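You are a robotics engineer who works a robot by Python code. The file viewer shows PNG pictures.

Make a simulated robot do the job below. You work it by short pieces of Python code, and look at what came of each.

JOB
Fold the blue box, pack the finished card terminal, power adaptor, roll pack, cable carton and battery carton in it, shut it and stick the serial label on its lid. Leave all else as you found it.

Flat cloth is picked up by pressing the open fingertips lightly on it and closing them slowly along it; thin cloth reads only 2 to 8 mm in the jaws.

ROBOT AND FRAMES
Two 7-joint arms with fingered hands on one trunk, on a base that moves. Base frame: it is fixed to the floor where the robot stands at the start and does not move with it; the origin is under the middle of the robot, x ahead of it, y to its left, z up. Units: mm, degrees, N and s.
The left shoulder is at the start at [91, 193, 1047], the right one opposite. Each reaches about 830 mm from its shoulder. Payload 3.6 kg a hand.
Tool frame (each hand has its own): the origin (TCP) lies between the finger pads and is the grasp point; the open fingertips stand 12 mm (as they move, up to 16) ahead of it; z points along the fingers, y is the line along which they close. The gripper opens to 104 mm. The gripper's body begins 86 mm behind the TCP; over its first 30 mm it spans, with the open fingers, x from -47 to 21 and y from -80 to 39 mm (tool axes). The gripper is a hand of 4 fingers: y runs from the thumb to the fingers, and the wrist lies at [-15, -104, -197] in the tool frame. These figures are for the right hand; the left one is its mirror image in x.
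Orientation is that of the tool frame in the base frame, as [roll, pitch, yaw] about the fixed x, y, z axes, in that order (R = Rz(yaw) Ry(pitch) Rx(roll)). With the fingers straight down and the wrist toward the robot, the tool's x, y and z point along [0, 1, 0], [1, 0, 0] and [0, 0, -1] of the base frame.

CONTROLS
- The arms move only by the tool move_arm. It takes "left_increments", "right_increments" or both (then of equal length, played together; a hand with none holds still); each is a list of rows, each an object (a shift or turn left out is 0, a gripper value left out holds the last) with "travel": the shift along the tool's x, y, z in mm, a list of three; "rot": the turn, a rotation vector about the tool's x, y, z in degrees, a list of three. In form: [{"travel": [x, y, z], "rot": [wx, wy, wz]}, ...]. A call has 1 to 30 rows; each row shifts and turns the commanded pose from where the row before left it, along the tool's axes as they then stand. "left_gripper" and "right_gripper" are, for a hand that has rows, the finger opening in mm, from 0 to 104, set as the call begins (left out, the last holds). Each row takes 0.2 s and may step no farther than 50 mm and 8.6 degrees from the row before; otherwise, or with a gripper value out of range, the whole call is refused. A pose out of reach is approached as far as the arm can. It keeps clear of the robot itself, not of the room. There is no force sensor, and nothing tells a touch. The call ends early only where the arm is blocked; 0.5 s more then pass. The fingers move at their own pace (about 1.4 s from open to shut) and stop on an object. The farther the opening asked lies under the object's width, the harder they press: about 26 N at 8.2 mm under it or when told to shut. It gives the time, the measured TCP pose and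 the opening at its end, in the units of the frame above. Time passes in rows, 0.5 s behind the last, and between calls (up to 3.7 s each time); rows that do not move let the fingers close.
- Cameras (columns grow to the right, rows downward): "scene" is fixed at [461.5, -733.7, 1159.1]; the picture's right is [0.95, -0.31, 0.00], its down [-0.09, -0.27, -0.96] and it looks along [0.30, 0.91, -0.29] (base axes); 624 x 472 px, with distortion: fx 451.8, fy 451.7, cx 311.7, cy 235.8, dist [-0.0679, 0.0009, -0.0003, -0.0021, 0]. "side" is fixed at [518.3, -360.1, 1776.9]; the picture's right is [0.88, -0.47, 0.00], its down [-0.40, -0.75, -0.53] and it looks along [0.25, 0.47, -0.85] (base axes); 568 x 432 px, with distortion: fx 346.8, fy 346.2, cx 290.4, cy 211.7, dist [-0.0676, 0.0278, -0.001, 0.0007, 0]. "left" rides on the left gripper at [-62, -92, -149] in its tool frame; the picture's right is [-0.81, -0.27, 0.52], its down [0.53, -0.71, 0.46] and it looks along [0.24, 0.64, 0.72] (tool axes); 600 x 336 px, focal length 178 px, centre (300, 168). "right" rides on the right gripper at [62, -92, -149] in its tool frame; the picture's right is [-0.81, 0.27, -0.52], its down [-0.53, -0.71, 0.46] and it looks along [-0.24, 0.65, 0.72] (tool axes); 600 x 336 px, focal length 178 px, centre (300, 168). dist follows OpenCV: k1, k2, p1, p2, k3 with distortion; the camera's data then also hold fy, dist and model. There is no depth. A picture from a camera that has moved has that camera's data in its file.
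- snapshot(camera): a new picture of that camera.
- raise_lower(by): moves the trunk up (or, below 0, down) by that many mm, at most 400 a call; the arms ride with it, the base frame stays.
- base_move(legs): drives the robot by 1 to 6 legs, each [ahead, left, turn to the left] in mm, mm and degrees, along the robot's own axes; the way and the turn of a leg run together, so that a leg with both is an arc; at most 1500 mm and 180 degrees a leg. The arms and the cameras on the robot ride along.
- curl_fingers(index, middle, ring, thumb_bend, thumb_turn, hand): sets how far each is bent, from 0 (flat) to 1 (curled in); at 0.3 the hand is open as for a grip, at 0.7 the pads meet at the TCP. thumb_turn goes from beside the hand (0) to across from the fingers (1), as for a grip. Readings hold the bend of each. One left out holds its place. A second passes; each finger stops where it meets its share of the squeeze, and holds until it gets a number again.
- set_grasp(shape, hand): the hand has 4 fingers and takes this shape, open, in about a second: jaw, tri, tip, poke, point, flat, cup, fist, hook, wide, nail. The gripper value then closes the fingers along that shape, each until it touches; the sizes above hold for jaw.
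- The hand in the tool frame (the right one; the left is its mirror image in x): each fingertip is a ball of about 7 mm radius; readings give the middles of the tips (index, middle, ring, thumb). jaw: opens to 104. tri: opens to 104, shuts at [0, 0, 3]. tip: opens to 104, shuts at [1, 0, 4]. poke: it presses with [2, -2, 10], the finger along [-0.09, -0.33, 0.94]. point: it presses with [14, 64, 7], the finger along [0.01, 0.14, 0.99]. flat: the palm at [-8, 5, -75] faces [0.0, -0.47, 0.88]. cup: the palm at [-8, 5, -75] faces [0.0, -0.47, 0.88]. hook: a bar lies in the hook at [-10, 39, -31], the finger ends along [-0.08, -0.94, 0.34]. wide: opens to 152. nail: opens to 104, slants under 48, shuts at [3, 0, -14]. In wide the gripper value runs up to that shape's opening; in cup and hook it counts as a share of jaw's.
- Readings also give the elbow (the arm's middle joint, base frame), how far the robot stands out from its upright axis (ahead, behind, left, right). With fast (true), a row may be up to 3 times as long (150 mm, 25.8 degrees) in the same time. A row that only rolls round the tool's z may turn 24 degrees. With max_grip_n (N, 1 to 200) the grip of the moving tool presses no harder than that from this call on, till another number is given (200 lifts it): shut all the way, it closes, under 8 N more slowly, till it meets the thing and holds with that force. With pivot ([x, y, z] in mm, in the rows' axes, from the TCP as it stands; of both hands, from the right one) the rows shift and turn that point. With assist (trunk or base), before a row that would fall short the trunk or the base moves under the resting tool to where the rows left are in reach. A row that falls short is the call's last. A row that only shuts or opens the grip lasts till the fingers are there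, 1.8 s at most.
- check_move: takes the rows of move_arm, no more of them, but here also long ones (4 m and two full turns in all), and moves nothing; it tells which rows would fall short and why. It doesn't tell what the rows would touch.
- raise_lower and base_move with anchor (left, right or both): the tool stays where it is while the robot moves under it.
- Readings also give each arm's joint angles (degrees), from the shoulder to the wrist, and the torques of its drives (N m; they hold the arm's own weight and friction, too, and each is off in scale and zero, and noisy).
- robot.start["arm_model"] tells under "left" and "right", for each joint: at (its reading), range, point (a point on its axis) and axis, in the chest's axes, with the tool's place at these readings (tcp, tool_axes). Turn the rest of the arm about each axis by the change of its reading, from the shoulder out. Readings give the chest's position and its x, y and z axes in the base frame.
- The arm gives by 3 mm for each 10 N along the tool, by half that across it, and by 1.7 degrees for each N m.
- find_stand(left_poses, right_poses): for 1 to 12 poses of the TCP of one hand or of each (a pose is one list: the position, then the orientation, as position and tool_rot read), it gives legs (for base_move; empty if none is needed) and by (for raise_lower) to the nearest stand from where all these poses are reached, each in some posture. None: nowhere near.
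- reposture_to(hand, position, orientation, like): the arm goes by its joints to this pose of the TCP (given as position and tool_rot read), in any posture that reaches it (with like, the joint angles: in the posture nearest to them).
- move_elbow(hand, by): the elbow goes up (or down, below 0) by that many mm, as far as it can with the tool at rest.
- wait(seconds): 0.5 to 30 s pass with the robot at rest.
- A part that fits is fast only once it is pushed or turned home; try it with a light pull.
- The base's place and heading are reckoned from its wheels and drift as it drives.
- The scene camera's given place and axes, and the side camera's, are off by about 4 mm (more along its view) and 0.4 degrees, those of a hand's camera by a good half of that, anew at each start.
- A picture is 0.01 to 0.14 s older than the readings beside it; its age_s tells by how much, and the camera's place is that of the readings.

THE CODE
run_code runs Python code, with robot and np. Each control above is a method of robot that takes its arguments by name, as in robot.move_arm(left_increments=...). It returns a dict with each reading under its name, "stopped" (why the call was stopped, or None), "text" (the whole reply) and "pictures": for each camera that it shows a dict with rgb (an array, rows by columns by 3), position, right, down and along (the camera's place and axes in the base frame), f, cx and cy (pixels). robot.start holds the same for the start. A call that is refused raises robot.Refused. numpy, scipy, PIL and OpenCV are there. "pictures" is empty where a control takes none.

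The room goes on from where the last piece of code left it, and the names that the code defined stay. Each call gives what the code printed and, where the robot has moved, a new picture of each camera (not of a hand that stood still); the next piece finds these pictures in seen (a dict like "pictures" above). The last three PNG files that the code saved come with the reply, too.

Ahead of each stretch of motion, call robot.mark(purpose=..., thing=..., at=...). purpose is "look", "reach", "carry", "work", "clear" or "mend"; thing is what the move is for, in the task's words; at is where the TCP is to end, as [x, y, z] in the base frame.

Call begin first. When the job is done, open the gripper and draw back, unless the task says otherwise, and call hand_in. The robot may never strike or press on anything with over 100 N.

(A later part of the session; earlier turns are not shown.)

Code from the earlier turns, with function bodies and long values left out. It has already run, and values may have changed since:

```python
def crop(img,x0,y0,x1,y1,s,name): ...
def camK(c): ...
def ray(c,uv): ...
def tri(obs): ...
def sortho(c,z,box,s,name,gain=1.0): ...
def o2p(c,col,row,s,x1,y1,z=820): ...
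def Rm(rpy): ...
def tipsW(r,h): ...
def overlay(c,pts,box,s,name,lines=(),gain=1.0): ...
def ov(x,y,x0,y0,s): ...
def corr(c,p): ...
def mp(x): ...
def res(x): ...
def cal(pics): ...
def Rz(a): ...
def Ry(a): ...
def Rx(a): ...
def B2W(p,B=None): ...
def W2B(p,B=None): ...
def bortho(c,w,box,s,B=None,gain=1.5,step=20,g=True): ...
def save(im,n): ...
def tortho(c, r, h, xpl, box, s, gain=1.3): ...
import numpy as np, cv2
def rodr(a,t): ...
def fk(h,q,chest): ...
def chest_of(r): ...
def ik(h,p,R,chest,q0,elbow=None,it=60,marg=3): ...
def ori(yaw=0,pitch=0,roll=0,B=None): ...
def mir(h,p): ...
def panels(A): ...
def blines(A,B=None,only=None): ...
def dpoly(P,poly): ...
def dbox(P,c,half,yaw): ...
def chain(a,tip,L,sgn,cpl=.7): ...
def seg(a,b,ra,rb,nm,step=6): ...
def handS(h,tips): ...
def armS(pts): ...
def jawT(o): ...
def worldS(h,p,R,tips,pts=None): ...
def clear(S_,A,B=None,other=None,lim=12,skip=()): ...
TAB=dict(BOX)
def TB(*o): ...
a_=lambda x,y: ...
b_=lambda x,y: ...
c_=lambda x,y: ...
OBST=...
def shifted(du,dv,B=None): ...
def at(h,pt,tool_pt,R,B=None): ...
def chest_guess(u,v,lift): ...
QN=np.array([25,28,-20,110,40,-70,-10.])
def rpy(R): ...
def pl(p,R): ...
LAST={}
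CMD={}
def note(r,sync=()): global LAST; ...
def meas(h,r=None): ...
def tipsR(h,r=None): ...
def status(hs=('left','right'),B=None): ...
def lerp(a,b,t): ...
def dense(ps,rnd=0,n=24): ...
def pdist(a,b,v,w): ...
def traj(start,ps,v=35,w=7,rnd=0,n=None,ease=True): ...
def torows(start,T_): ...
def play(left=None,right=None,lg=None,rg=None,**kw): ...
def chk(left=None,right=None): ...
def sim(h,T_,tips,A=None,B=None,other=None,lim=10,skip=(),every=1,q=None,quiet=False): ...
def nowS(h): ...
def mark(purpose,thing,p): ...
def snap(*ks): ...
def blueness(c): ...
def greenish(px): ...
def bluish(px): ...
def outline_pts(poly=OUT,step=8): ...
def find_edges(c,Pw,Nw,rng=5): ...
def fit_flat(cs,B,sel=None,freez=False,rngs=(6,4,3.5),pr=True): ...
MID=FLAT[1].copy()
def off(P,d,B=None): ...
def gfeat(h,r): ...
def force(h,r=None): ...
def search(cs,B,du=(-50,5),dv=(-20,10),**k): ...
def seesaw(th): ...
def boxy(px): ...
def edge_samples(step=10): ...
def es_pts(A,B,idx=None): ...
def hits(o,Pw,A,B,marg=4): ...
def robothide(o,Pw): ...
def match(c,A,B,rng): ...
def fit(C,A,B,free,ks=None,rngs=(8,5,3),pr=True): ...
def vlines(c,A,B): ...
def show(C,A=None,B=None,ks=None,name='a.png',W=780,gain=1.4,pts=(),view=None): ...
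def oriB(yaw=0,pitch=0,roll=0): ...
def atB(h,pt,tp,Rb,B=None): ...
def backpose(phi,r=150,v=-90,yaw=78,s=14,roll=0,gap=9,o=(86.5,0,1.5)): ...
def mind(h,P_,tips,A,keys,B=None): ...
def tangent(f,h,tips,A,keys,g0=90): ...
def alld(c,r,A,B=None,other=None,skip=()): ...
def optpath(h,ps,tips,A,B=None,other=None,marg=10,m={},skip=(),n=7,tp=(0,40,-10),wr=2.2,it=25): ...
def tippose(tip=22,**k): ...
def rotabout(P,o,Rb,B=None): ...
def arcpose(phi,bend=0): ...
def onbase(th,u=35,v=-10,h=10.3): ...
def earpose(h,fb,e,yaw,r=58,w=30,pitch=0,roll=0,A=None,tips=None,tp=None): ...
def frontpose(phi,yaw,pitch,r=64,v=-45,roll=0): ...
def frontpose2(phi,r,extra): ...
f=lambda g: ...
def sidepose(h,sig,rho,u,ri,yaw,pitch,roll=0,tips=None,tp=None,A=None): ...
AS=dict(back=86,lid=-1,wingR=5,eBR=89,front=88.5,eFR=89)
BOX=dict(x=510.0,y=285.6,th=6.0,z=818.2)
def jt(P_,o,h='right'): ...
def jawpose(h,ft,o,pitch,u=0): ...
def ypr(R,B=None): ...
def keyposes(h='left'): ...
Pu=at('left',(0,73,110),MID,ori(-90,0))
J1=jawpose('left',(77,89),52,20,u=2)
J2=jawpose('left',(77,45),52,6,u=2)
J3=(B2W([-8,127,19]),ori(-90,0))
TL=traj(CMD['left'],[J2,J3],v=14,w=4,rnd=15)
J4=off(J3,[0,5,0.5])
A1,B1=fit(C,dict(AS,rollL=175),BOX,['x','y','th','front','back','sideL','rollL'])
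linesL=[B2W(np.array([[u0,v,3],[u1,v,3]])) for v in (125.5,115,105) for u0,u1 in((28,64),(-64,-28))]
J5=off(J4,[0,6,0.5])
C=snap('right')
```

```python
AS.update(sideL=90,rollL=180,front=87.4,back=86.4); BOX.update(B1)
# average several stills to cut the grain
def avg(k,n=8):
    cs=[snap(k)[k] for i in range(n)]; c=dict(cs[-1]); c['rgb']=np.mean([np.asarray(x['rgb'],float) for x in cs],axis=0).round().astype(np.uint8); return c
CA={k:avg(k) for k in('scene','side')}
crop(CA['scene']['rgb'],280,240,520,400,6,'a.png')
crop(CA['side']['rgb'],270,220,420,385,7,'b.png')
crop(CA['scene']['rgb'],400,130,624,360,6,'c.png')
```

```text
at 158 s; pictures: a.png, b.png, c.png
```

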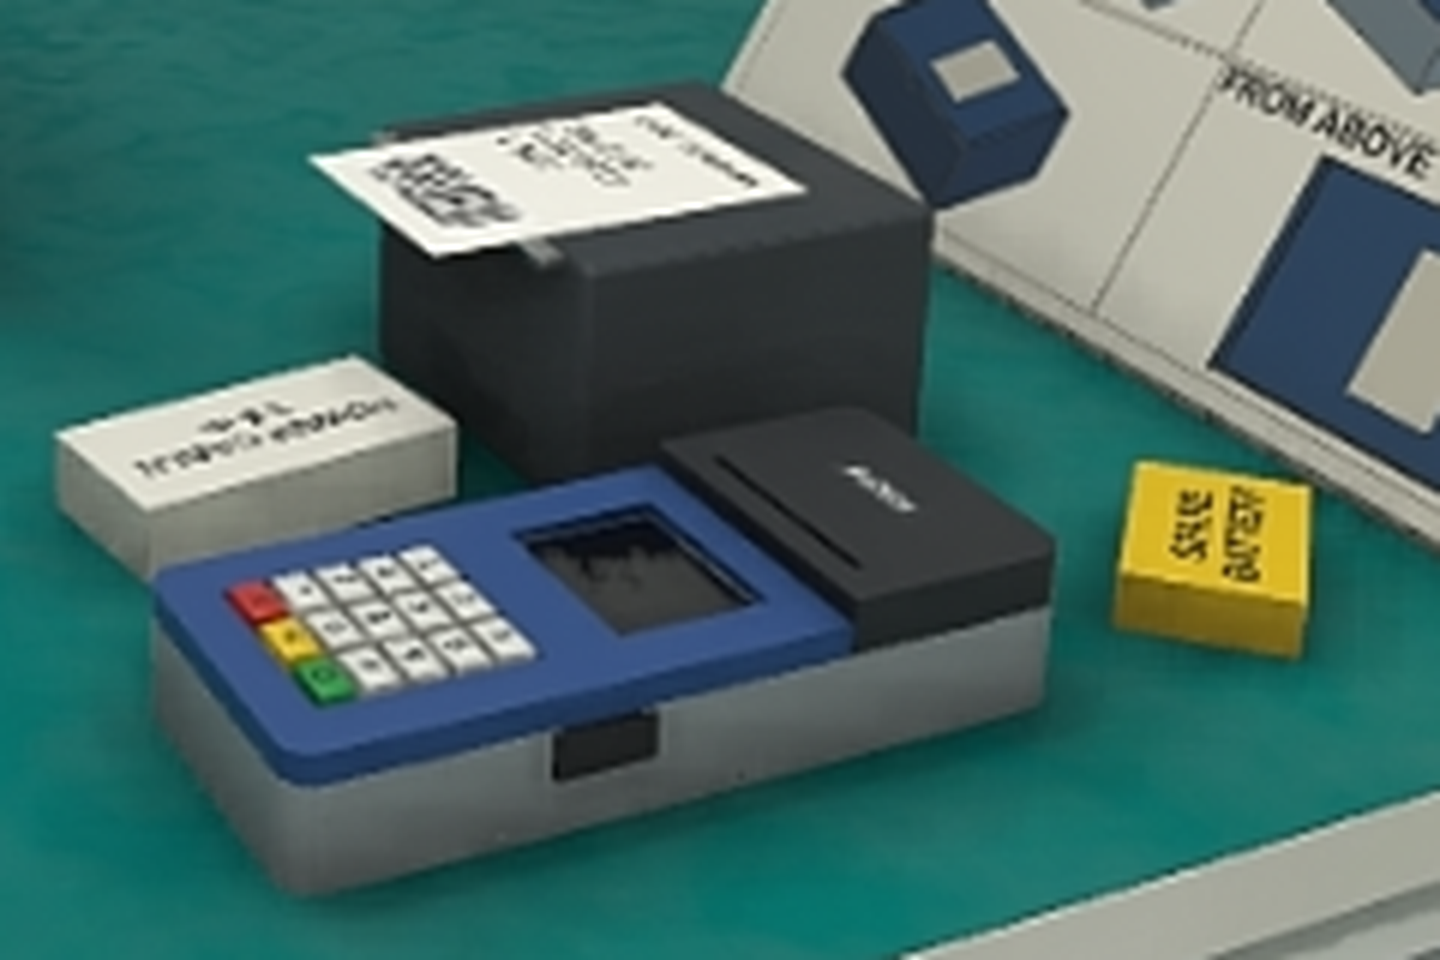

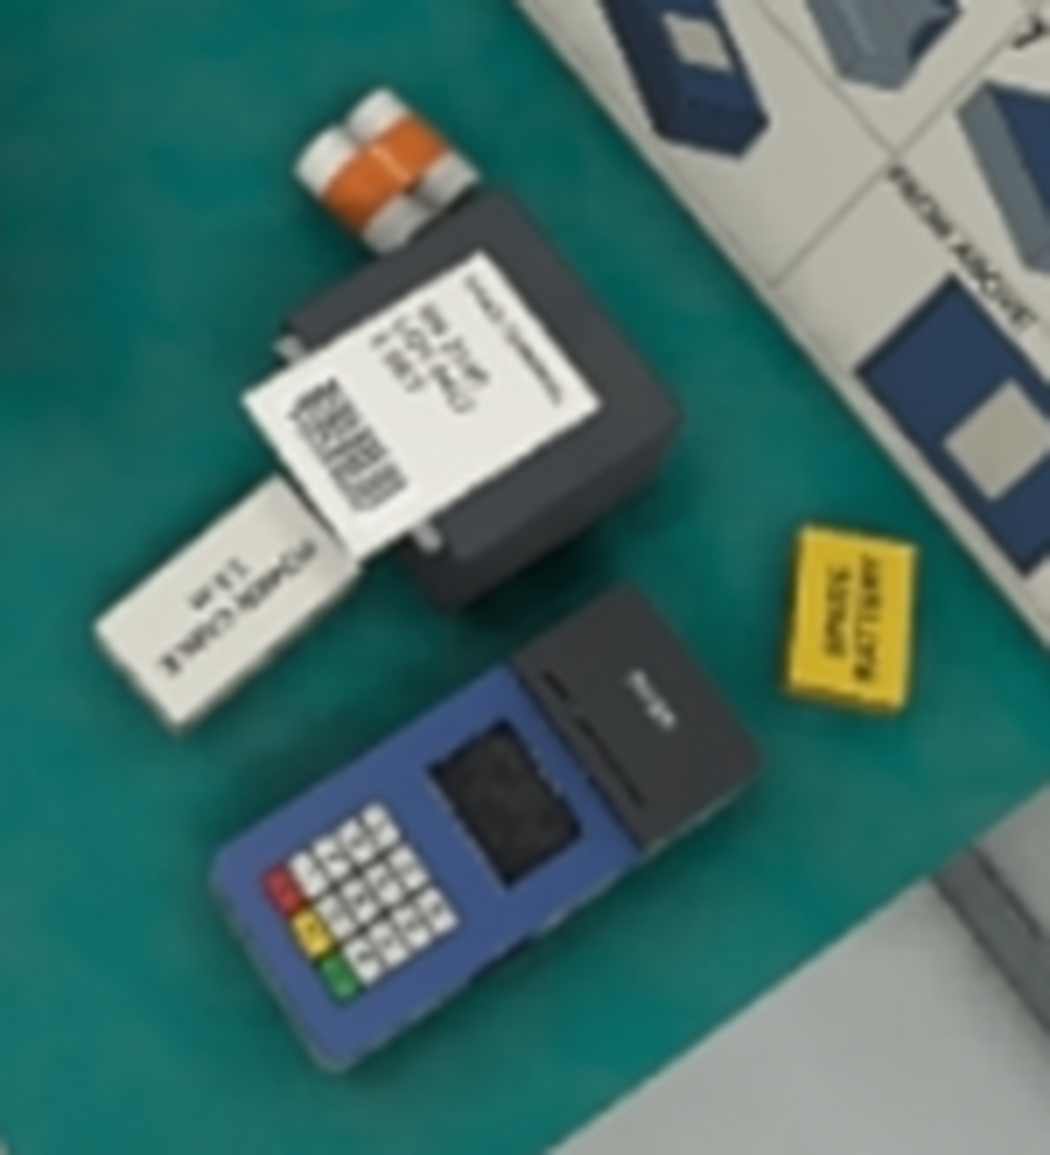

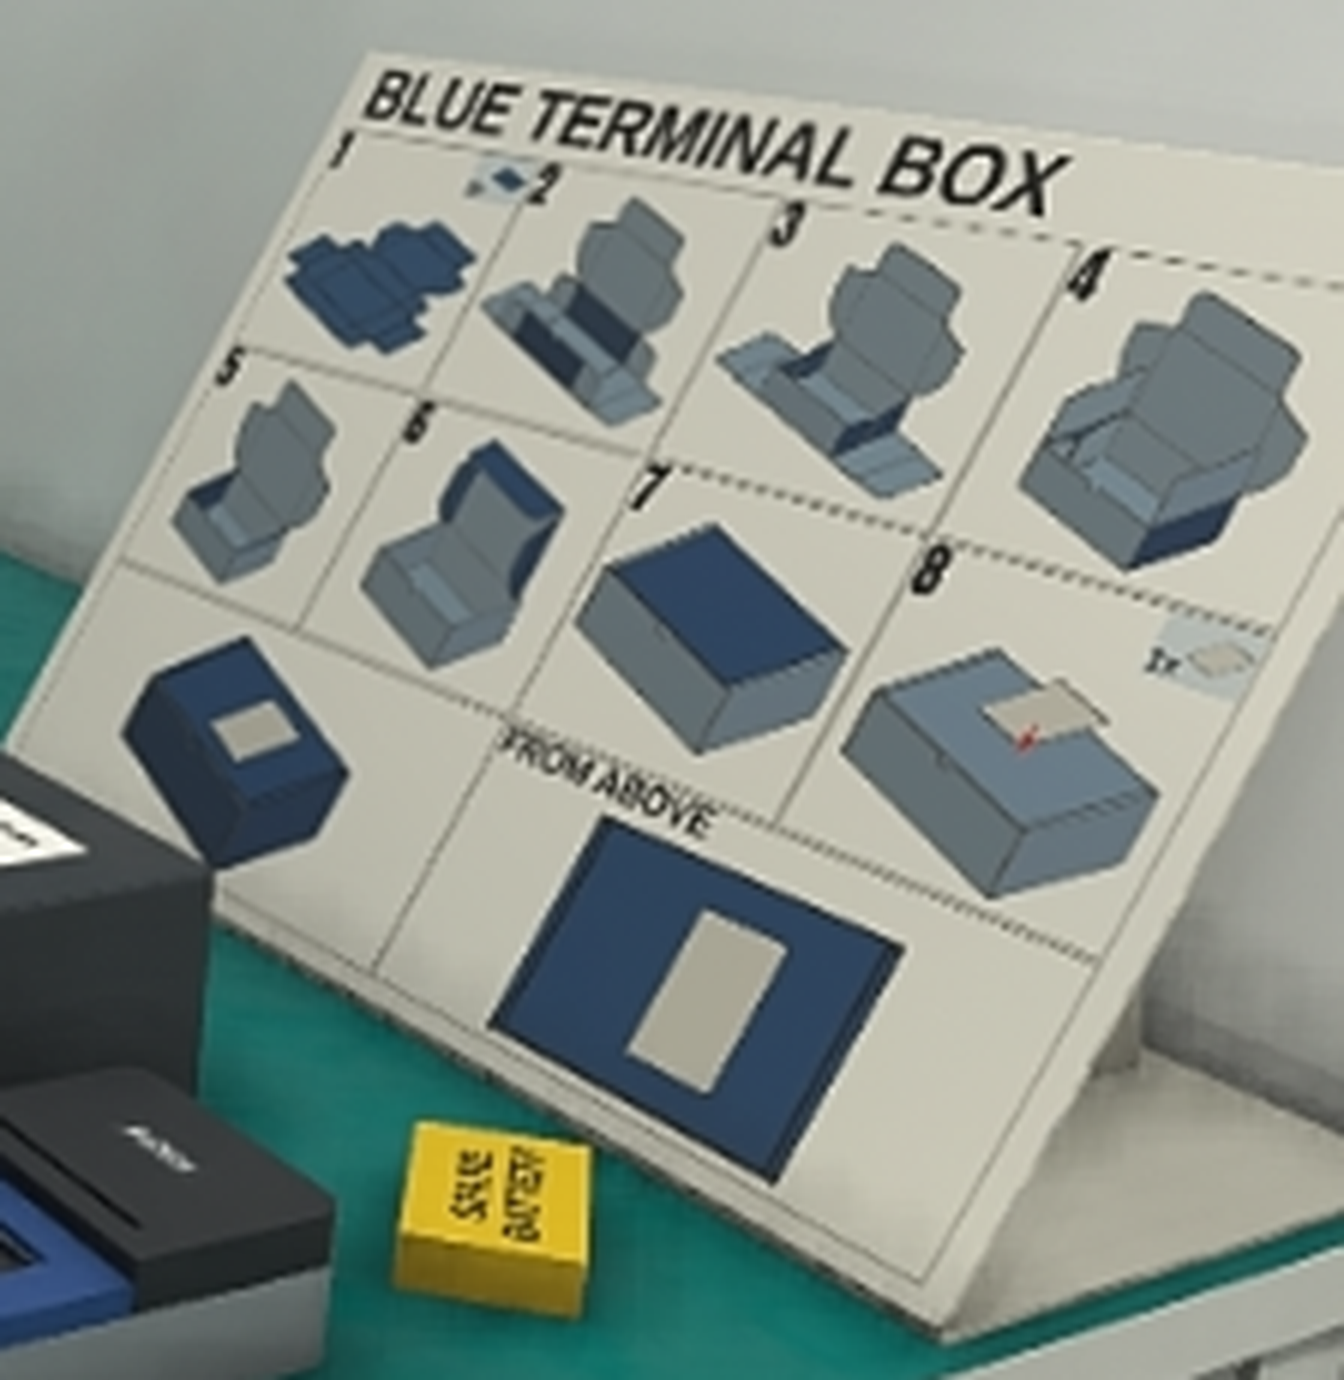

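```python
def T2(a,b):
    p,e=tri([(CA['scene'],ov(*a,280,240,6)),(CA['side'],ov(*b,270,220,7))]); return np.round(W2B(p,dict(TAB,z=818.2)),1),e
for nm,S1,S2 in(('blue',[(660,465),(852,632)],[(512,660),(640,850)]),('screen',[(515,537),(650,503),(765,603),(620,636)],[(428,765),(507,718),(582,835),(510,888)]),
  ('cable',[(55,435),(458,422),(152,510)],[(93,630),(360,570),(175,728)]),('batt',[(1135,462),(1313,485),(1307,597),(1118,570)],[(800,525),(918,543),(905,705),(783,685)]),
  ('label',[(307,160),(660,102),(806,190),(435,258)],[(241,400),(481,251),(601,404),(360,560)])):
    print(nm,[T2(a,b) for a,b in zip(S1,S2)])
K_,d_=camK(CA['scene'])
und=lambda L:cv2.undistortPoints(np.array([ov(*p,400,130,6) for p in L]).reshape(-1,1,2),K_,d_).reshape(-1,2)
H=cv2.getPerspectiveTransform(np.float32(und([(606,815),(907,947),(776,1187),(487,1023)])),np.float32([(88,134),(88,-134),(-88,-134),(-88,134)]))
print('label on lid',cv2.perspectiveTransform(und([(706,908),(788,948),(709,1097),(627,1053)]).reshape(-1,1,2),H).reshape(-1,2))
T0=dict(TAB,z=818.2)
save(np.hstack([bortho(CA['side'],36,(-100,140,-610,-480),5,T0,1.3),bortho(CA['scene'],36,(-100,140,-610,-480),5,T0,1.3)]),'a.png')
save(np.hstack([bortho(CA['side'],20,(100,200,-360,-250),6,T0,1.3),bortho(CA['side'],28,(100,200,350,460),6,T0,2)]),'b.png')
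crop(CA['scene']['rgb'],0,0,260,472,3,'c.png')
```

```text
blue [(array([  65.2, -503.4,   36.6]), [0.9, 0.5]), (array([  64.1, -585.2,   33.9]), [0.7, 0.4])]
screen [(array([  16.1, -518.3,   34.5]), [0.7, 0.4]), (array([  51. , -520.5,   37.2]), [0.4, 0.2]), (array([  49.8, -570.2,   36.4]), [0.2, 0.1]), (array([  14.5, -570.3,   36.4]), [1.3, 0.7])]
cable [(array([ -60.3, -406.1,   24.3]), [0.1, 0.0]), (array([  40.2, -441.6,   25.2]), [0.0, 0.0]), (array([ -53. , -455.1,   24.7]), [0.6, 0.3])]
batt [(array([ 201.1, -519.4,   17.4]), [0.1, 0.0]), (array([ 234.8, -550.2,   18.3]), [0.6, 0.4]), (array([ 187.2, -596.8,   20.5]), [0.4, 0.2]), (array([ 154.3, -566.1,   19.4]), [0.7, 0.4])]
label [(array([  26.9, -373.8,   77.7]), [0.2, 0.1]), (array([ 141.5, -372.8,   78.9]), [0.0, 0.0]), (array([ 141.8, -448.9,   78.3]), [0.5, 0.3]), (array([  29. , -449.5,   77. ]), [0.7, 0.4])]
label on lid [[ 56.1  17. ]
 [ 54.7 -56.2]
 [-58.2 -58.6]
 [-58.6  15.3]]
at 158 s; pictures: a.png, b.png, c.png
```

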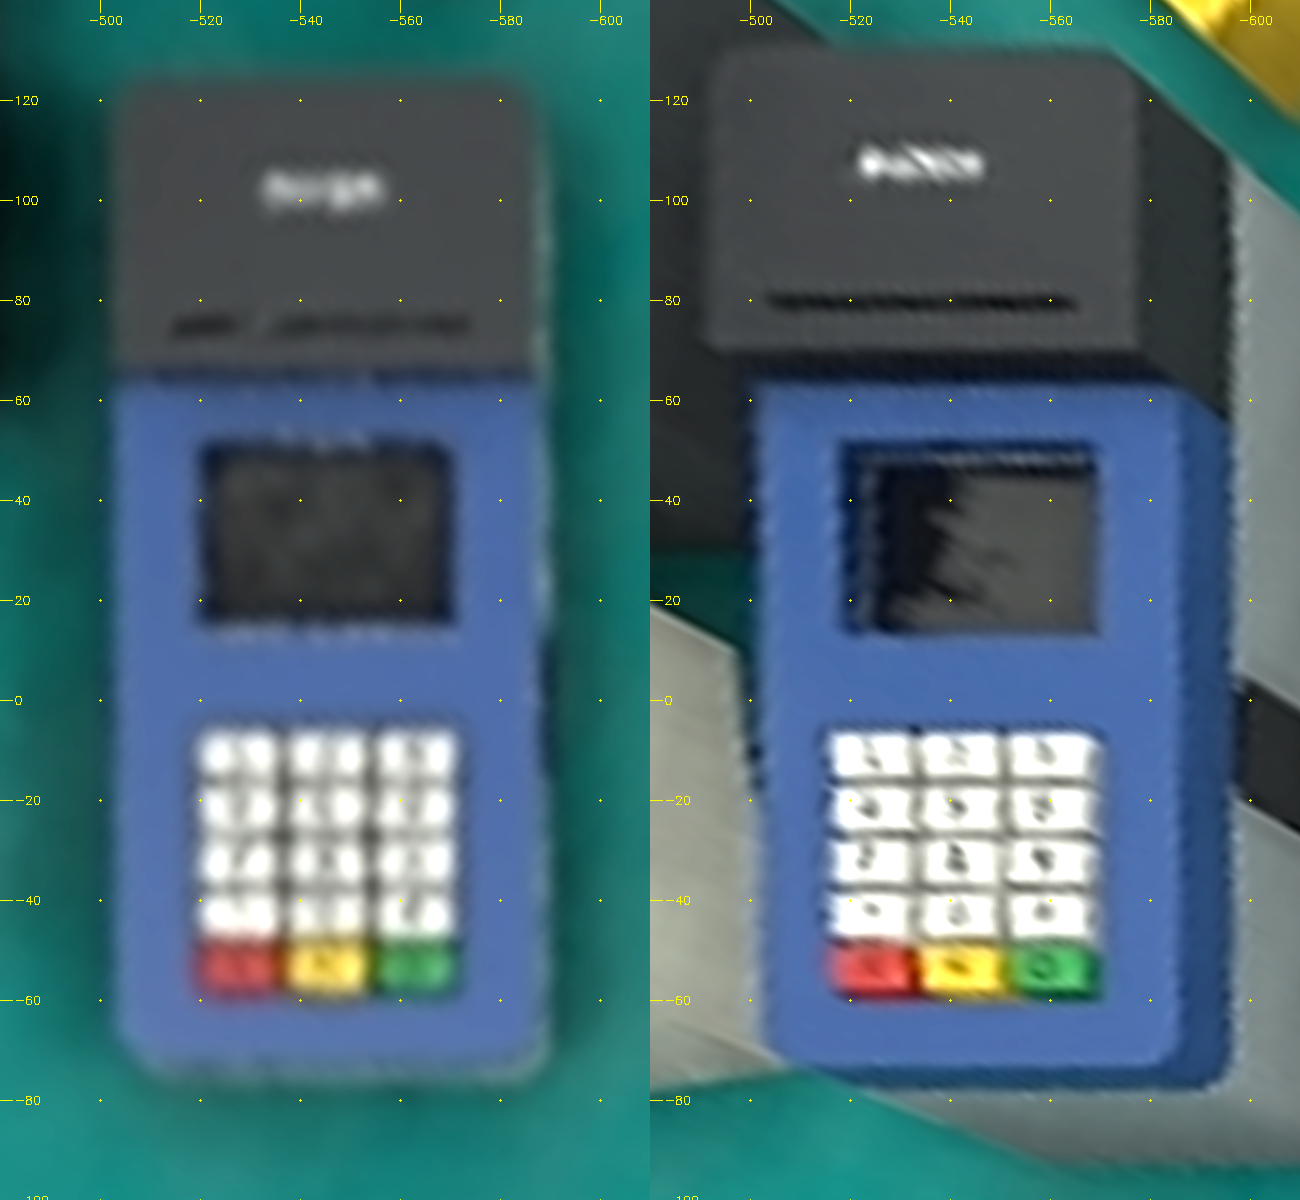

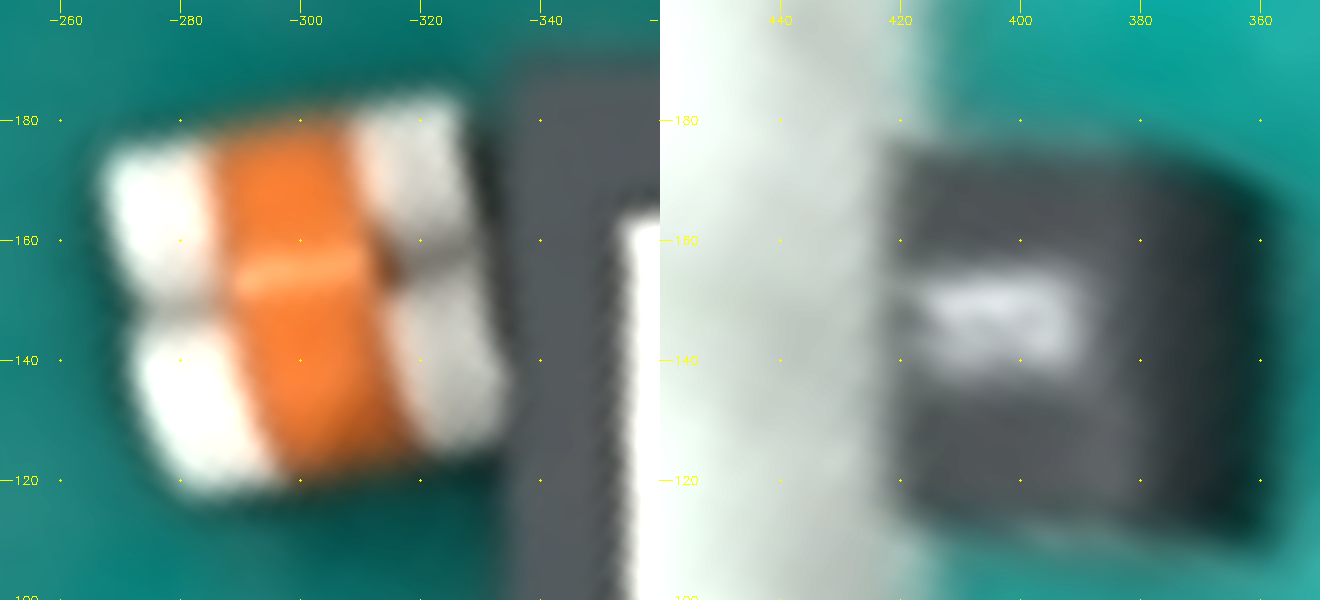

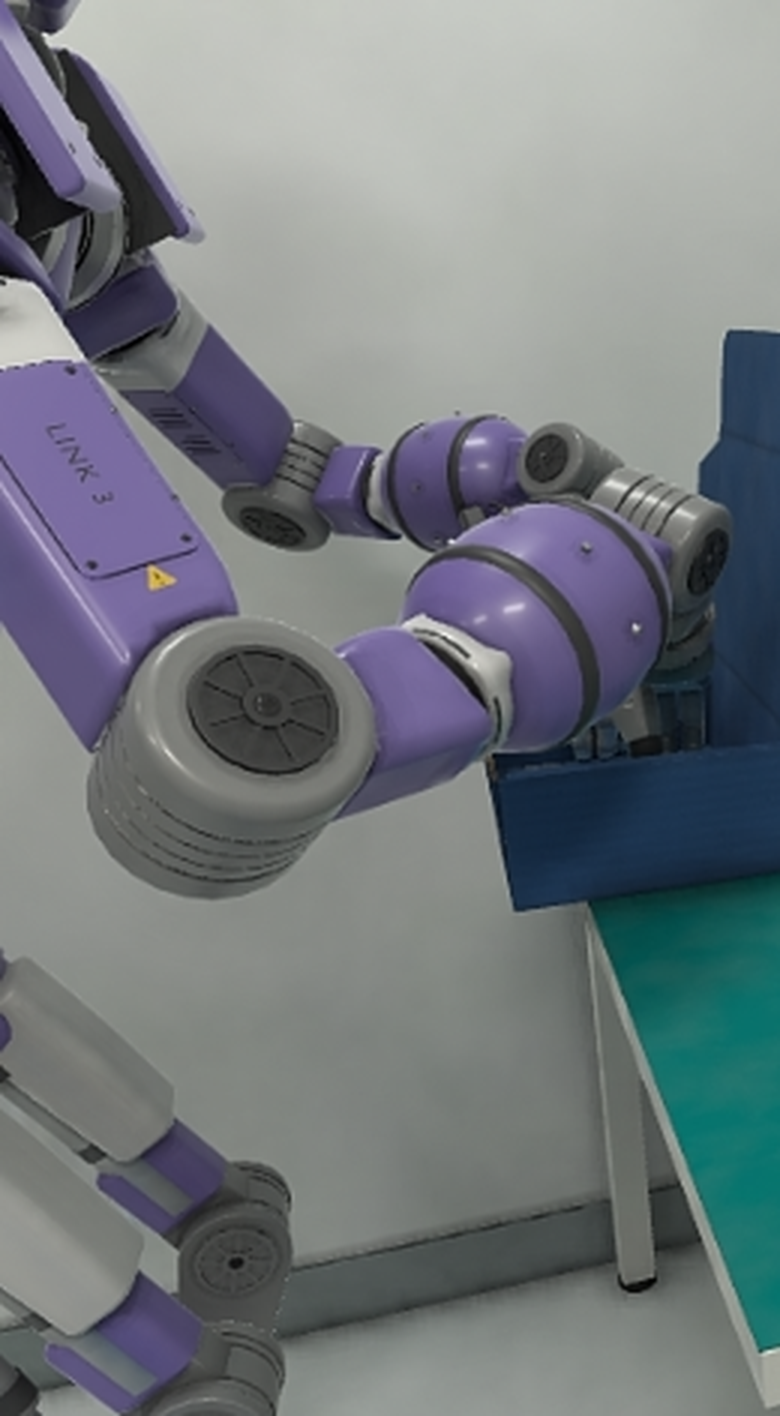

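```python
for nm,uv,v in(('kneeR',(96,465),-190),('kneeL',(98,415),10),('thighR top',(0,350),-190),('chestplate',(68,78),-200)):
    c=CA['scene']; o=W2B(c['position'],TAB); dd=ray(c,np.array(uv,float))@Rz(TAB['th']); print(nm,np.round(o+dd*(v-o[1])/dd[1]))
def boxat(u,v,th=0): p=B2W([u,v,0],T0); return dict(x=p[0],y=p[1],th=TAB['th']+th,z=818.2)
OBST.update(terminal=((25,-544,19),(99,42,21),0),cable=((-10,-423.5,10.5),(47.5,25,12.3),8.2),battery=((194.4,-558,7.5),(23,33,9.3),-44),rolls=((150,-301,12.7),(29,28.5,14.5),9),adaptor=((144,402,12),(32,22,14),-2))
BF=boxat(-35,-50,0)
def KP_(BF):
    return [('right','termPick+',(B2W([22,-544,21],T0),ori(90,0,0,T0)),104),('right','termPick-',(B2W([22,-544,21],T0),ori(-90,0,0,T0)),104),
    ('right','termPlace',(B2W([-23,0,24],BF),ori(0,0,0,BF)),94),
    ('left','adPick',(B2W([144,397,17],T0),ori(0,0,18,T0)),84),('left','adPlace',(B2W([46,55,20],BF),ori(-90,0,18,BF)),74),
    ('right','rollPick',(B2W([149,-294,17],T0),ori(9,0,-13,T0)),76),('right','rollPlace',(B2W([45,-45,20],BF),ori(90,0,-13,BF)),68),
    ('right','cablePick+',(B2W([-18,-424,17],T0),ori(98,0,0,T0)),70),('right','cablePick-',(B2W([-2,-424,17],T0),ori(-82,0,0,T0)),70),
    ('right','battPick+',(B2W([190,-554,16],T0),ori(46,0,0,T0)),86),('right','battPick-',(B2W([198,-554,16],T0),ori(-44,0,0,T0)),66)]
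ch0=chest_of(LAST)
for du,dv in((100,0),(150,0),(190,0),(190,-40)):
    ch=(ch0[0]+Rz(TAB['th'])@[du,dv,0],ch0[1]); print('base',du,dv)
    for h,nm,P_,o in KP_(BF):
        s=1 if h=='left' else -1
        q,e,pts=ik(h,P_[0],P_[1],ch,QN,ch[0]+ch[1]@[50,s*400,-200],60)
        print('  ',nm,'e%.0f'%e,np.round(q).astype(int),'elb',np.round(W2B(pts[3],TAB)),clear(worldS(h,P_[0],P_[1],jawT(o),pts),AS,BF,None,12,skip=('table','base')))
```

```text
kneeR [-405. -190. -357.]
kneeL [-410.   10. -380.]
thighR top [-520. -190.  -67.]
chestplate [-346. -200.  381.]
base 100 0
   termPick+ e0 [  65   47  -19   39   81 -101 -114] elb [-210. -506.  263.] terminal/index2:5 printer/ring2:6
   termPick- e0 [  41   43  -17   93    9 -105   96] elb [-277. -491.  194.] terminal/index2:5
   termPlace e0 [ 39  10 -59 118 -13 -99  57] elb [-273. -310.  112.] front/thumb2:-5
   adPick e0 [ 50  45 -17  70  31 -54  -4] elb [-248.  317.  217.] adaptor/middle3:9
   adPlace e0 [ 41  36 -32 110  61 -68 -59] elb [-271.  272.  165.] innerL/thumb1:4 back/ring3:7 eBL/thumb1:10 sideL/thumb1:11
   rollPick e0 [ 54  30 -37  91  16 -71  22] elb [-210. -421.  180.] wingR/wrist:-16 rolls/middle3:9
   rollPlace e0 [ 50  25 -43 104  55 -71 -48] elb [-225. -395.  156.] back/ring3:7
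   cablePick+ e0 [ 42  46 -11  80  84 -99 -94] elb [-277. -504.  209.] label/ring1:9 cable/thumb3:10
   cablePick- e0 [  32   17   -6  108  -21 -112   77] elb [-300. -368.  115.] label/index1:6 cable/thumb3:9
   battPick+ e48 [ 89  33 -23   5  73 -71 -92] elb [-122. -444.  324.] battery/index3:10 stand/ring3:10
   battPick- e0 [ 69  36 -31  51  20 -61  49] elb [-173. -456.  244.] battery/middle3:10
base 150 0
   termPick+ e0 [  46   51   -3   59   82 -103 -107] elb [-223. -523.  234.] terminal/index2:5 printer/ring2:6
   termPick- e0 [  29   45   -9  104    9 -108   97] elb [-275. -501.  188.] terminal/index2:5
   termPlace e0 [  34   10  -63  125  -19 -103   58] elb [-255. -313.  103.] front/thumb2:-5
   adPick e0 [ 36  47  -6  84  30 -58  -2] elb [-249.  329.  203.] adaptor/middle3:9
   adPlace e0 [ 32  39 -30 120  57 -68 -55] elb [-260.  286.  161.] innerL/thumb1:4 back/ring3:7 eBL/thumb1:10 sideL/thumb1:11
   rollPick e0 [ 46  33 -35 104  14 -75  25] elb [-197. -439.  168.] wingR/wrist:-16 rolls/middle3:9
   rollPlace e0 [ 43  28 -43 115  50 -72 -43] elb [-208. -409.  146.] back/ring3:7
   cablePick+ e0 [ 28  47   0  92  85 -99 -91] elb [-277. -512.  198.] label/ring1:9 cable/thumb3:10
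   cablePick- e0 [  23   13   -1  119  -26 -112   72] elb [-297. -352.  102.] label/index1:6 cable/thumb3:9
   battPick+ e8 [ 80  40 -25  18  81 -72 -87] elb [-105. -472.  294.] battery/index3:10 stand/ring3:10
   battPick- e0 [ 55  42 -23  70  19 -68  51] elb [-177. -483.  218.] battery/middle3:10
base 190 0
   termPick+ e0 [  33   51    8   70   83 -105 -105] elb [-226. -527.  220.] terminal/index2:5 printer/ring2:6
   termPick- e0 [  19   46   -2  112    9 -108   98] elb [-273. -506.  186.] terminal/index2:5
   termPlace e0 [  29   11  -67  129  -25 -105   59] elb [-243. -315.   97.] front/thumb2:-5
   adPick e0 [ 25  47   2  93  30 -59  -1] elb [-249.  333.  197.] adaptor/middle3:9
   adPlace e0 [ 25  41 -28 127  54 -67 -53] elb [-251.  296.  162.] innerL/thumb1:4 back/ring3:7 eBL/thumb1:10 sideL/thumb1:11
   rollPick e0 [ 40  36 -33 112  12 -77  27] elb [-188. -452.  162.] wingR/wrist:-16 rolls/middle3:9
   rollPlace e0 [ 38  30 -44 123  46 -73 -39] elb [-194. -419.  140.] back/ring3:7
   cablePick+ e0 [  18   47    8  100   85 -100  -90] elb [-277. -513.  194.] label/ring1:9 cable/thumb3:10
   cablePick- e0 [  15   12    1  126  -26 -112   71] elb [-297. -350.  100.] label/index1:6 cable/thumb3:9
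   battPick+ e0 [ 63  47 -18  42  83 -74 -77] elb [-124. -504.  258.] battery/index3:10 stand/ring3:10
   battPick- e0 [ 44  45 -15  82  18 -71  52] elb [-177. -496.  205.] battery/middle3:10
base 190 -40
   termPick+ e0 [  28   49    8   80   84 -102  -97] elb [-239. -562.  210.] terminal/index2:5 printer/ring2:6
   termPick- e0 [  21   23    7  116  -15 -112   77] elb [-266. -446.  119.] terminal/index2:5
   termPlace e0 [  30    4  -69  122  -28 -106   59] elb [-239. -316.   96.] front/thumb2:-5
   adPick e0 [ 26  48   5  86  35 -56  -9] elb [-245.  297.  202.] adaptor/middle3:9
   adPlace e0 [ 19  44 -19 127  61 -67 -60] elb [-273.  271.  172.] innerL/thumb1:4 back/ring3:7 eBL/thumb1:10 sideL/thumb1:11
   rollPick e0 [ 43  31 -38 112   8 -81  30] elb [-171. -470.  155.] wingR/wrist:-16 rolls/middle3:9
   rollPlace e0 [ 41  24 -48 120  41 -74 -35] elb [-178. -428.  132.] back/ring3:7
   cablePick+ e0 [ 18  46   3 105  84 -96 -84] elb [-276. -550.  191.] label/ring1:9 cable/thumb3:10
   cablePick- e0 [  16    4   -2  127  -36 -112   69] elb [-294. -344.   93.] label/index1:6 cable/thumb3:9
   battPick+ e0 [ 56  47 -16  56  81 -72 -67] elb [-144. -544.  238.] battery/index3:10 stand/ring3:10
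   battPick- e0 [ 44  43 -19  87  16 -76  58] elb [-175. -528.  199.] battery/middle3:10
at 158 s; pictures: none, as the robot has not moved
```

```python
print(W2B([BOX['x'],BOX['y'],BOX['z']],TAB),BOX['th']-TAB['th'])
BF=boxat(-18,-25,0)
for h,nm,P_,o in [('right','rollPick',(B2W([149,-294,17],T0),ori(9,0,-9,T0)),76),('right','termPlace',(B2W([-21,0,24],BF),ori(0,0,0,BF)),90),('right','rollPlace',(B2W([47,-45,20],BF),ori(90,0,-9,BF)),68)]:
    ch=(ch0[0]+Rz(TAB['th'])@[120,0,0],ch0[1]); q,e,pts=ik(h,P_[0],P_[1],ch,QN,ch[0]+ch[1]@[50,-400,-200],60)
    print(nm,np.round(q).astype(int),clear(worldS(h,P_[0],P_[1],jawT(o),pts),AS,BF,None,20,skip=('table','base')))
Rup=(B2W([12,-20,118]),ori(81,0)); Rm_=(B2W([-115,-330,125],T0),ori(86,0,0,T0)); Rh=(B2W([-100,-544,92],T0),ori(90,0,0,T0))
TR=traj(CMD['right'],[Rup,Rm_,Rh],v=42,rnd=35); print(len(TR))
PL0=(B2W([-8.5,139,18.5]),CMD['left'][1]); d=Rz(TAB['th'])@np.array([0,100,0.]); PL1=(PL0[0]+d,PL0[1])
TL=traj(CMD['left'],[PL0],n=4)+traj(PL0,[PL1],n=8)
sim('right',TR,jawT(100),AS,other=nowS('left'),lim=25)
chk(TL,TR)
```

```text
[-138.2 -124.6   -1.8] -1.0710211031794339
rollPick [ 51  32 -35  96  20 -70  23] rolls/middle3:9 wingR/cam:12
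termPlace [  40    6  -61  115  -14 -100   57] front/thumb2:-2
rollPlace [ 53  21 -45 100  56 -73 -45] back/ring3:5 wingR/wrist:9 lid/palm:12 innerR/thumb1:16
14
0 e0 [ 38  19 -24 109  53 -88 -43] base/middle3:12 table/middle3:14
1 e0 [ 42  20 -23 113  55 -93 -39] 
2 e0 [ 45  20 -21 117  59 -98 -35] 
3 e0 [  46   24  -17  117   64 -101  -37] 
4 e0 [  45   27  -12  115   69 -103  -42] 
5 e0 [  44   30   -7  113   73 -105  -47] 
6 e0 [  44   33   -2  109   76 -107  -53] wingR/palm:22
7 e0 [  43   35    1  105   78 -109  -60] wingR/palm:20
8 e0 [  44   37    5   99   78 -111  -67] wingR/ring2:18
9 e0 [  44   40    6   92   79 -112  -74] 
10 e0 [  46   43    6   84   80 -112  -81] 
11 e0 [  49   47    4   75   80 -112  -89] 
12 e0 [  53   49    0   64   79 -112  -98] 
13 e0 [  56   50   -2   60   79 -112 -102] 
left check: every row is in reach
left fingertips at the last pose, as now bent (base frame): [[496.0, 387.0, 833.0], [513.0, 387.0, 833.0], [529.0, 387.0, 837.0], [500.0, 405.0, 836.0]]
right check: every row is in reach
right fingertips at the last pose, as now bent (base frame): [[586.0, -224.0, 907.0], [603.0, -221.0, 907.0], [620.0, -218.0, 910.0], [596.0, -279.0, 907.0]]
at 158 s; pictures: scene, side
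```

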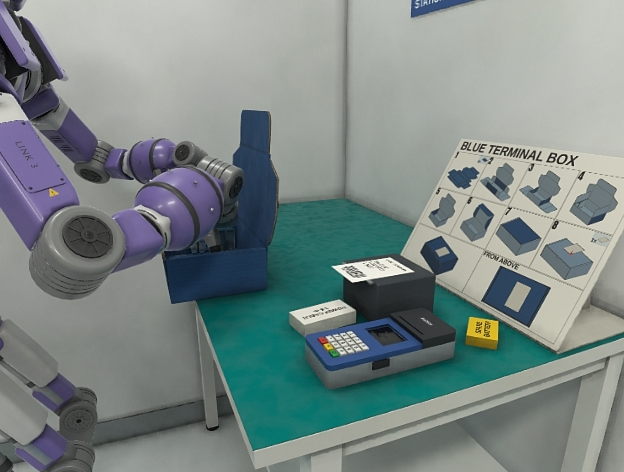

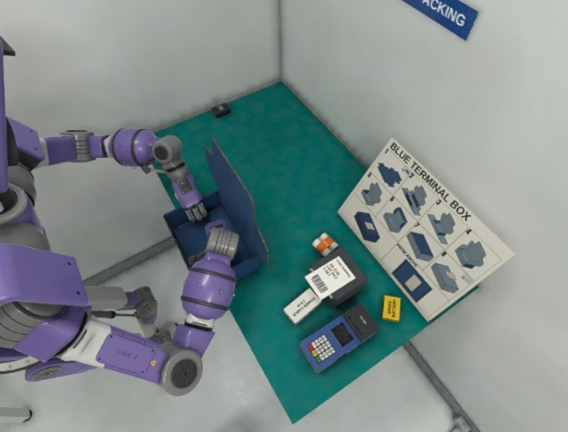

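```python
mark('carry','blue box',PL1)
play(left=TL,right=TR,rg=102); status()
BN=dict(BOX,x=BOX['x']+d[0],y=BOX['y']+d[1])
C=snap(); A1,B1=fit(C,AS,BN,['x','y','th','front','back'])
print(W2B([B1['x'],B1['y'],B1['z']],TAB),B1['th']-TAB['th'])
show(C,A1,B1,view=dict(right=(0,0,600,336)))
```

```text
left tcp [-12.6 238.9  16.8] meas-cmd [-2.3 -0.1 -1.7] rot [-0.2  0.1 -0.1] jaw open 12.6 bend [0.61, 0.62, 0.63, 0.72, 1.0]
   tips [[-18.9, 218.0, 14.3], [-2.3, 220.7, 13.6], [14.1, 220.6, 17.8], [-13.6, 238.3, 15.7]] tool [[6.2, 20.9, 2.6], [-10.4, 18.1, 3.2], [-26.8, 18.2, -1.0], [1.0, 0.6, 1.1]]
   q [ 43  55 -35 104  89 -72 -66] tq [10.8, 7.57, 7.3, 3.11, 0.86, 0.39, 0.32] elbow [-386.7  344.5  232.7]
right tcp [  45.8 -418.5   90.1] meas-cmd [-0.2  0.1 -1.9] rot [-0.1  0.1 -0.3] jaw open 97.1 bend [0.32, 0.31, 0.31, 0.34, 0.98]
   tips [[38.7, -363.1, 86.4], [56.3, -360.2, 86.0], [73.0, -358.7, 89.5], [46.1, -476.5, 88.7]] tool [[6.4, 55.5, 3.6], [-11.3, 58.2, 4.0], [-28.0, 59.5, 0.4], [0.5, -58.0, 1.5]]
   q [  58   58  -18   60   94 -103 -101] tq [9.01, 10.15, 5.56, 1.87, 0.54, -0.3, 0.08] elbow [-355.9 -543.7  283.1]
t 161.6 chest [-494.3  -91.4  414.3] bow 22.5 base [129.5, 174.8, 4.2]
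x=527.8(0.3) y=267.5(0.2) th=7.0(0.1) front=89.2(0.3) back=86.7(0.1) n [115, 377, 195] med 0.58
[-129.2  -24.5   -1.8] 2.8806362329317245
at 162 s; pictures: scene, right, left, side, a.png
```

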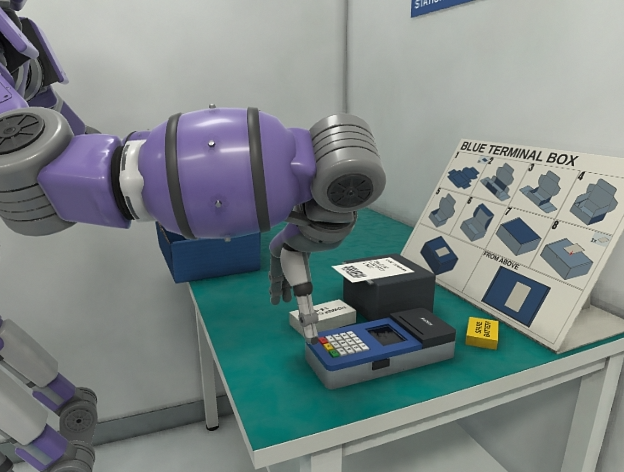

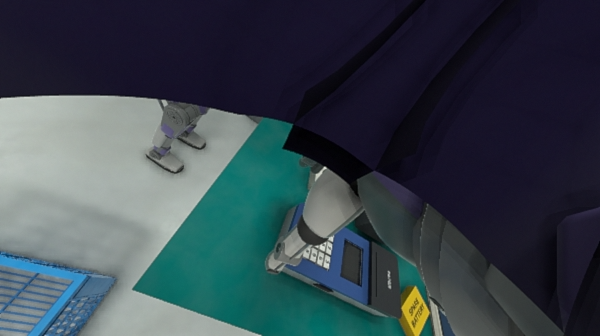

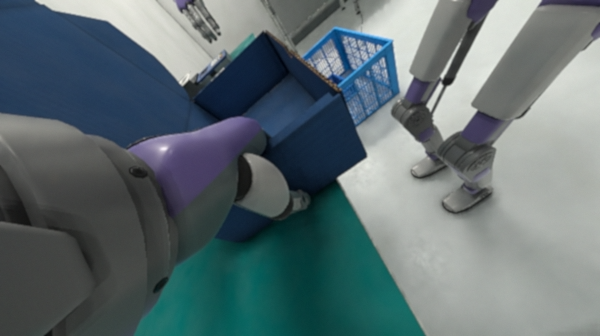

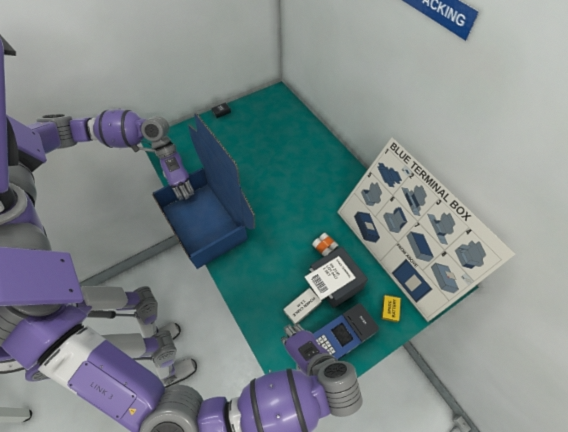

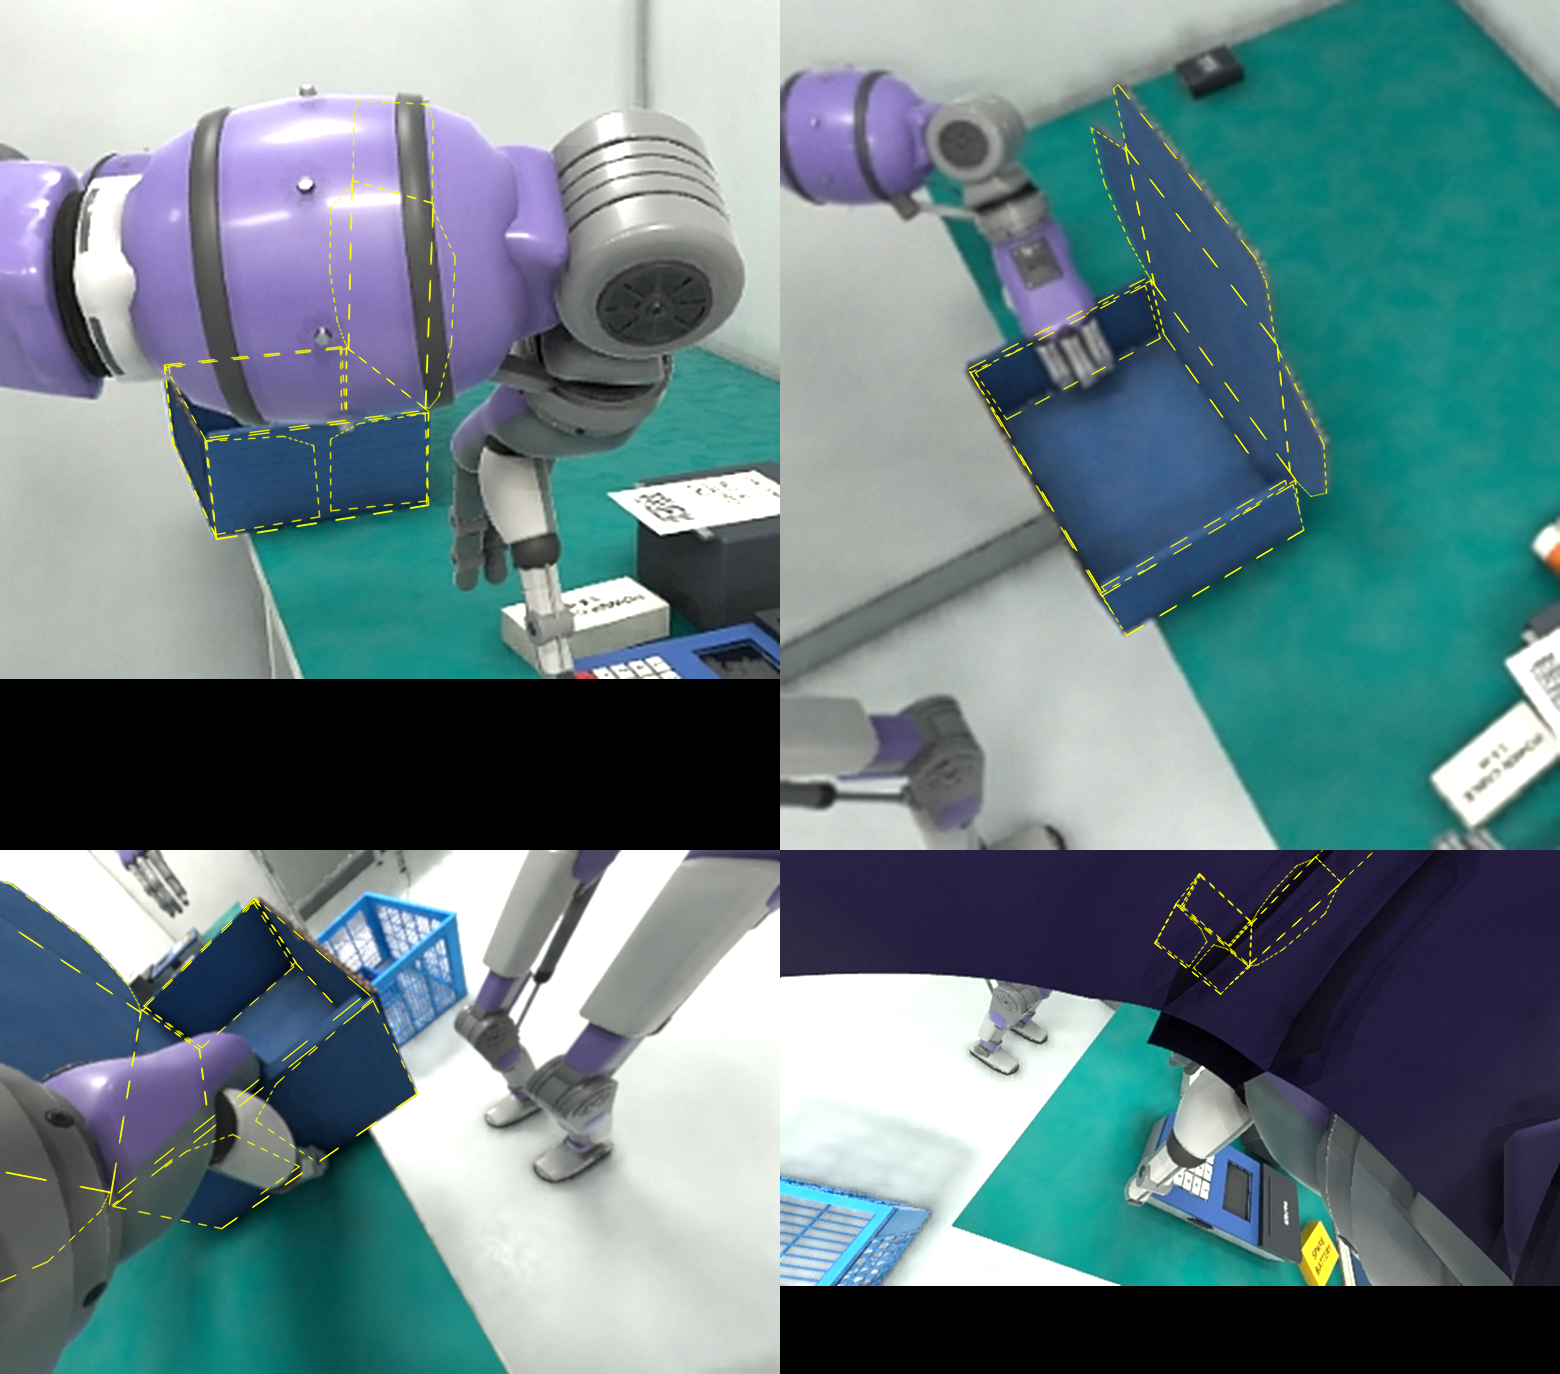

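```python
dB=Rz(4.2)@np.array([115,0,0.])
old={h:(CMD[h][0]-meas(h)[0]) for h in('left','right')}
mark('carry','blue box',CMD['left'][0]+dB)
b0=LAST['robot x, y, heading']; ch_old=chest_of(LAST)
r=note(robot.base_move(legs=[[115,0,0]])); b1=r['robot x, y, heading']
Q=Rz(b1[2]-b0[2])
for h in('left','right'): CMD[h]=(Q@(CMD[h][0]-np.array([b0[0],b0[1],0]))+np.array([b1[0],b1[1],0]),Q@CMD[h][1])
status()
BN=dict(B1,x=B1['x']+b1[0]-b0[0],y=B1['y']+b1[1]-b0[1])
C=snap(); A1,B1=fit(C,AS,BN,['x','y','th','front','back'],ks=['scene','side']); A2,B2=fit(C,AS,B1,['x','y','th'],ks=['left'])
print(W2B([B1['x'],B1['y'],B1['z']],TAB),B1['th']-TAB['th'])
show(C,A1,B1,view=dict(right=(0,0,600,336),side=(100,70,430,400)))
```

```text
left tcp [102.1 239.9  15.8] meas-cmd [-2.4  2.  -2.7] rot [-0.1  0.1  0. ] jaw open 12.5 bend [0.62, 0.62, 0.63, 0.72, 1.0]
   tips [[96.2, 220.7, 12.0], [112.4, 221.8, 12.6], [130.1, 222.0, 16.3], [102.6, 239.3, 14.8]] tool [[5.8, 19.2, 3.8], [-10.4, 18.1, 3.2], [-28.1, 17.8, -0.5], [-0.5, 0.6, 1.0]]
   q [ 43  55 -35 104  89 -72 -66] tq [10.15, 7.16, 7.42, 3.07, 0.98, 0.43, 0.33] elbow [-273.6  348.4  234.6]
right tcp [ 158.7 -419.1   90. ] meas-cmd [-1.   0.7 -2. ] rot [-0.1  0.1 -0.2] jaw open 97.1 bend [0.32, 0.31, 0.31, 0.34, 0.98]
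   tips [[151.6, -363.7, 86.3], [169.2, -360.8, 85.9], [185.9, -359.2, 89.4], [159.0, -477.1, 88.6]] tool [[6.4, 55.5, 3.6], [-11.3, 58.2, 4.0], [-28.0, 59.5, 0.4], [0.5, -58.0, 1.5]]
   q [  58   58  -18   60   94 -103 -101] tq [10.01, 9.95, 5.8, 1.29, 0.45, -0.38, 0.02] elbow [-242.6 -545.3  282.7]
t 163.2 chest [-381.6  -91.3  414.3] bow 22.6 base [243.8, 180.4, 4.1]
x=642.6(0.3) y=275.6(0.5) th=6.2(0.1) front=88.5(0.6) back=86.9(0.1) n [188, 398] med 0.71
x=640.0(0.2) y=274.6(0.3) th=6.7(0.1) n [200] med 0.96
[-14.1 -24.7  -1.8] 2.135900848579989
at 163 s; pictures: scene, right, left, side, a.png
```

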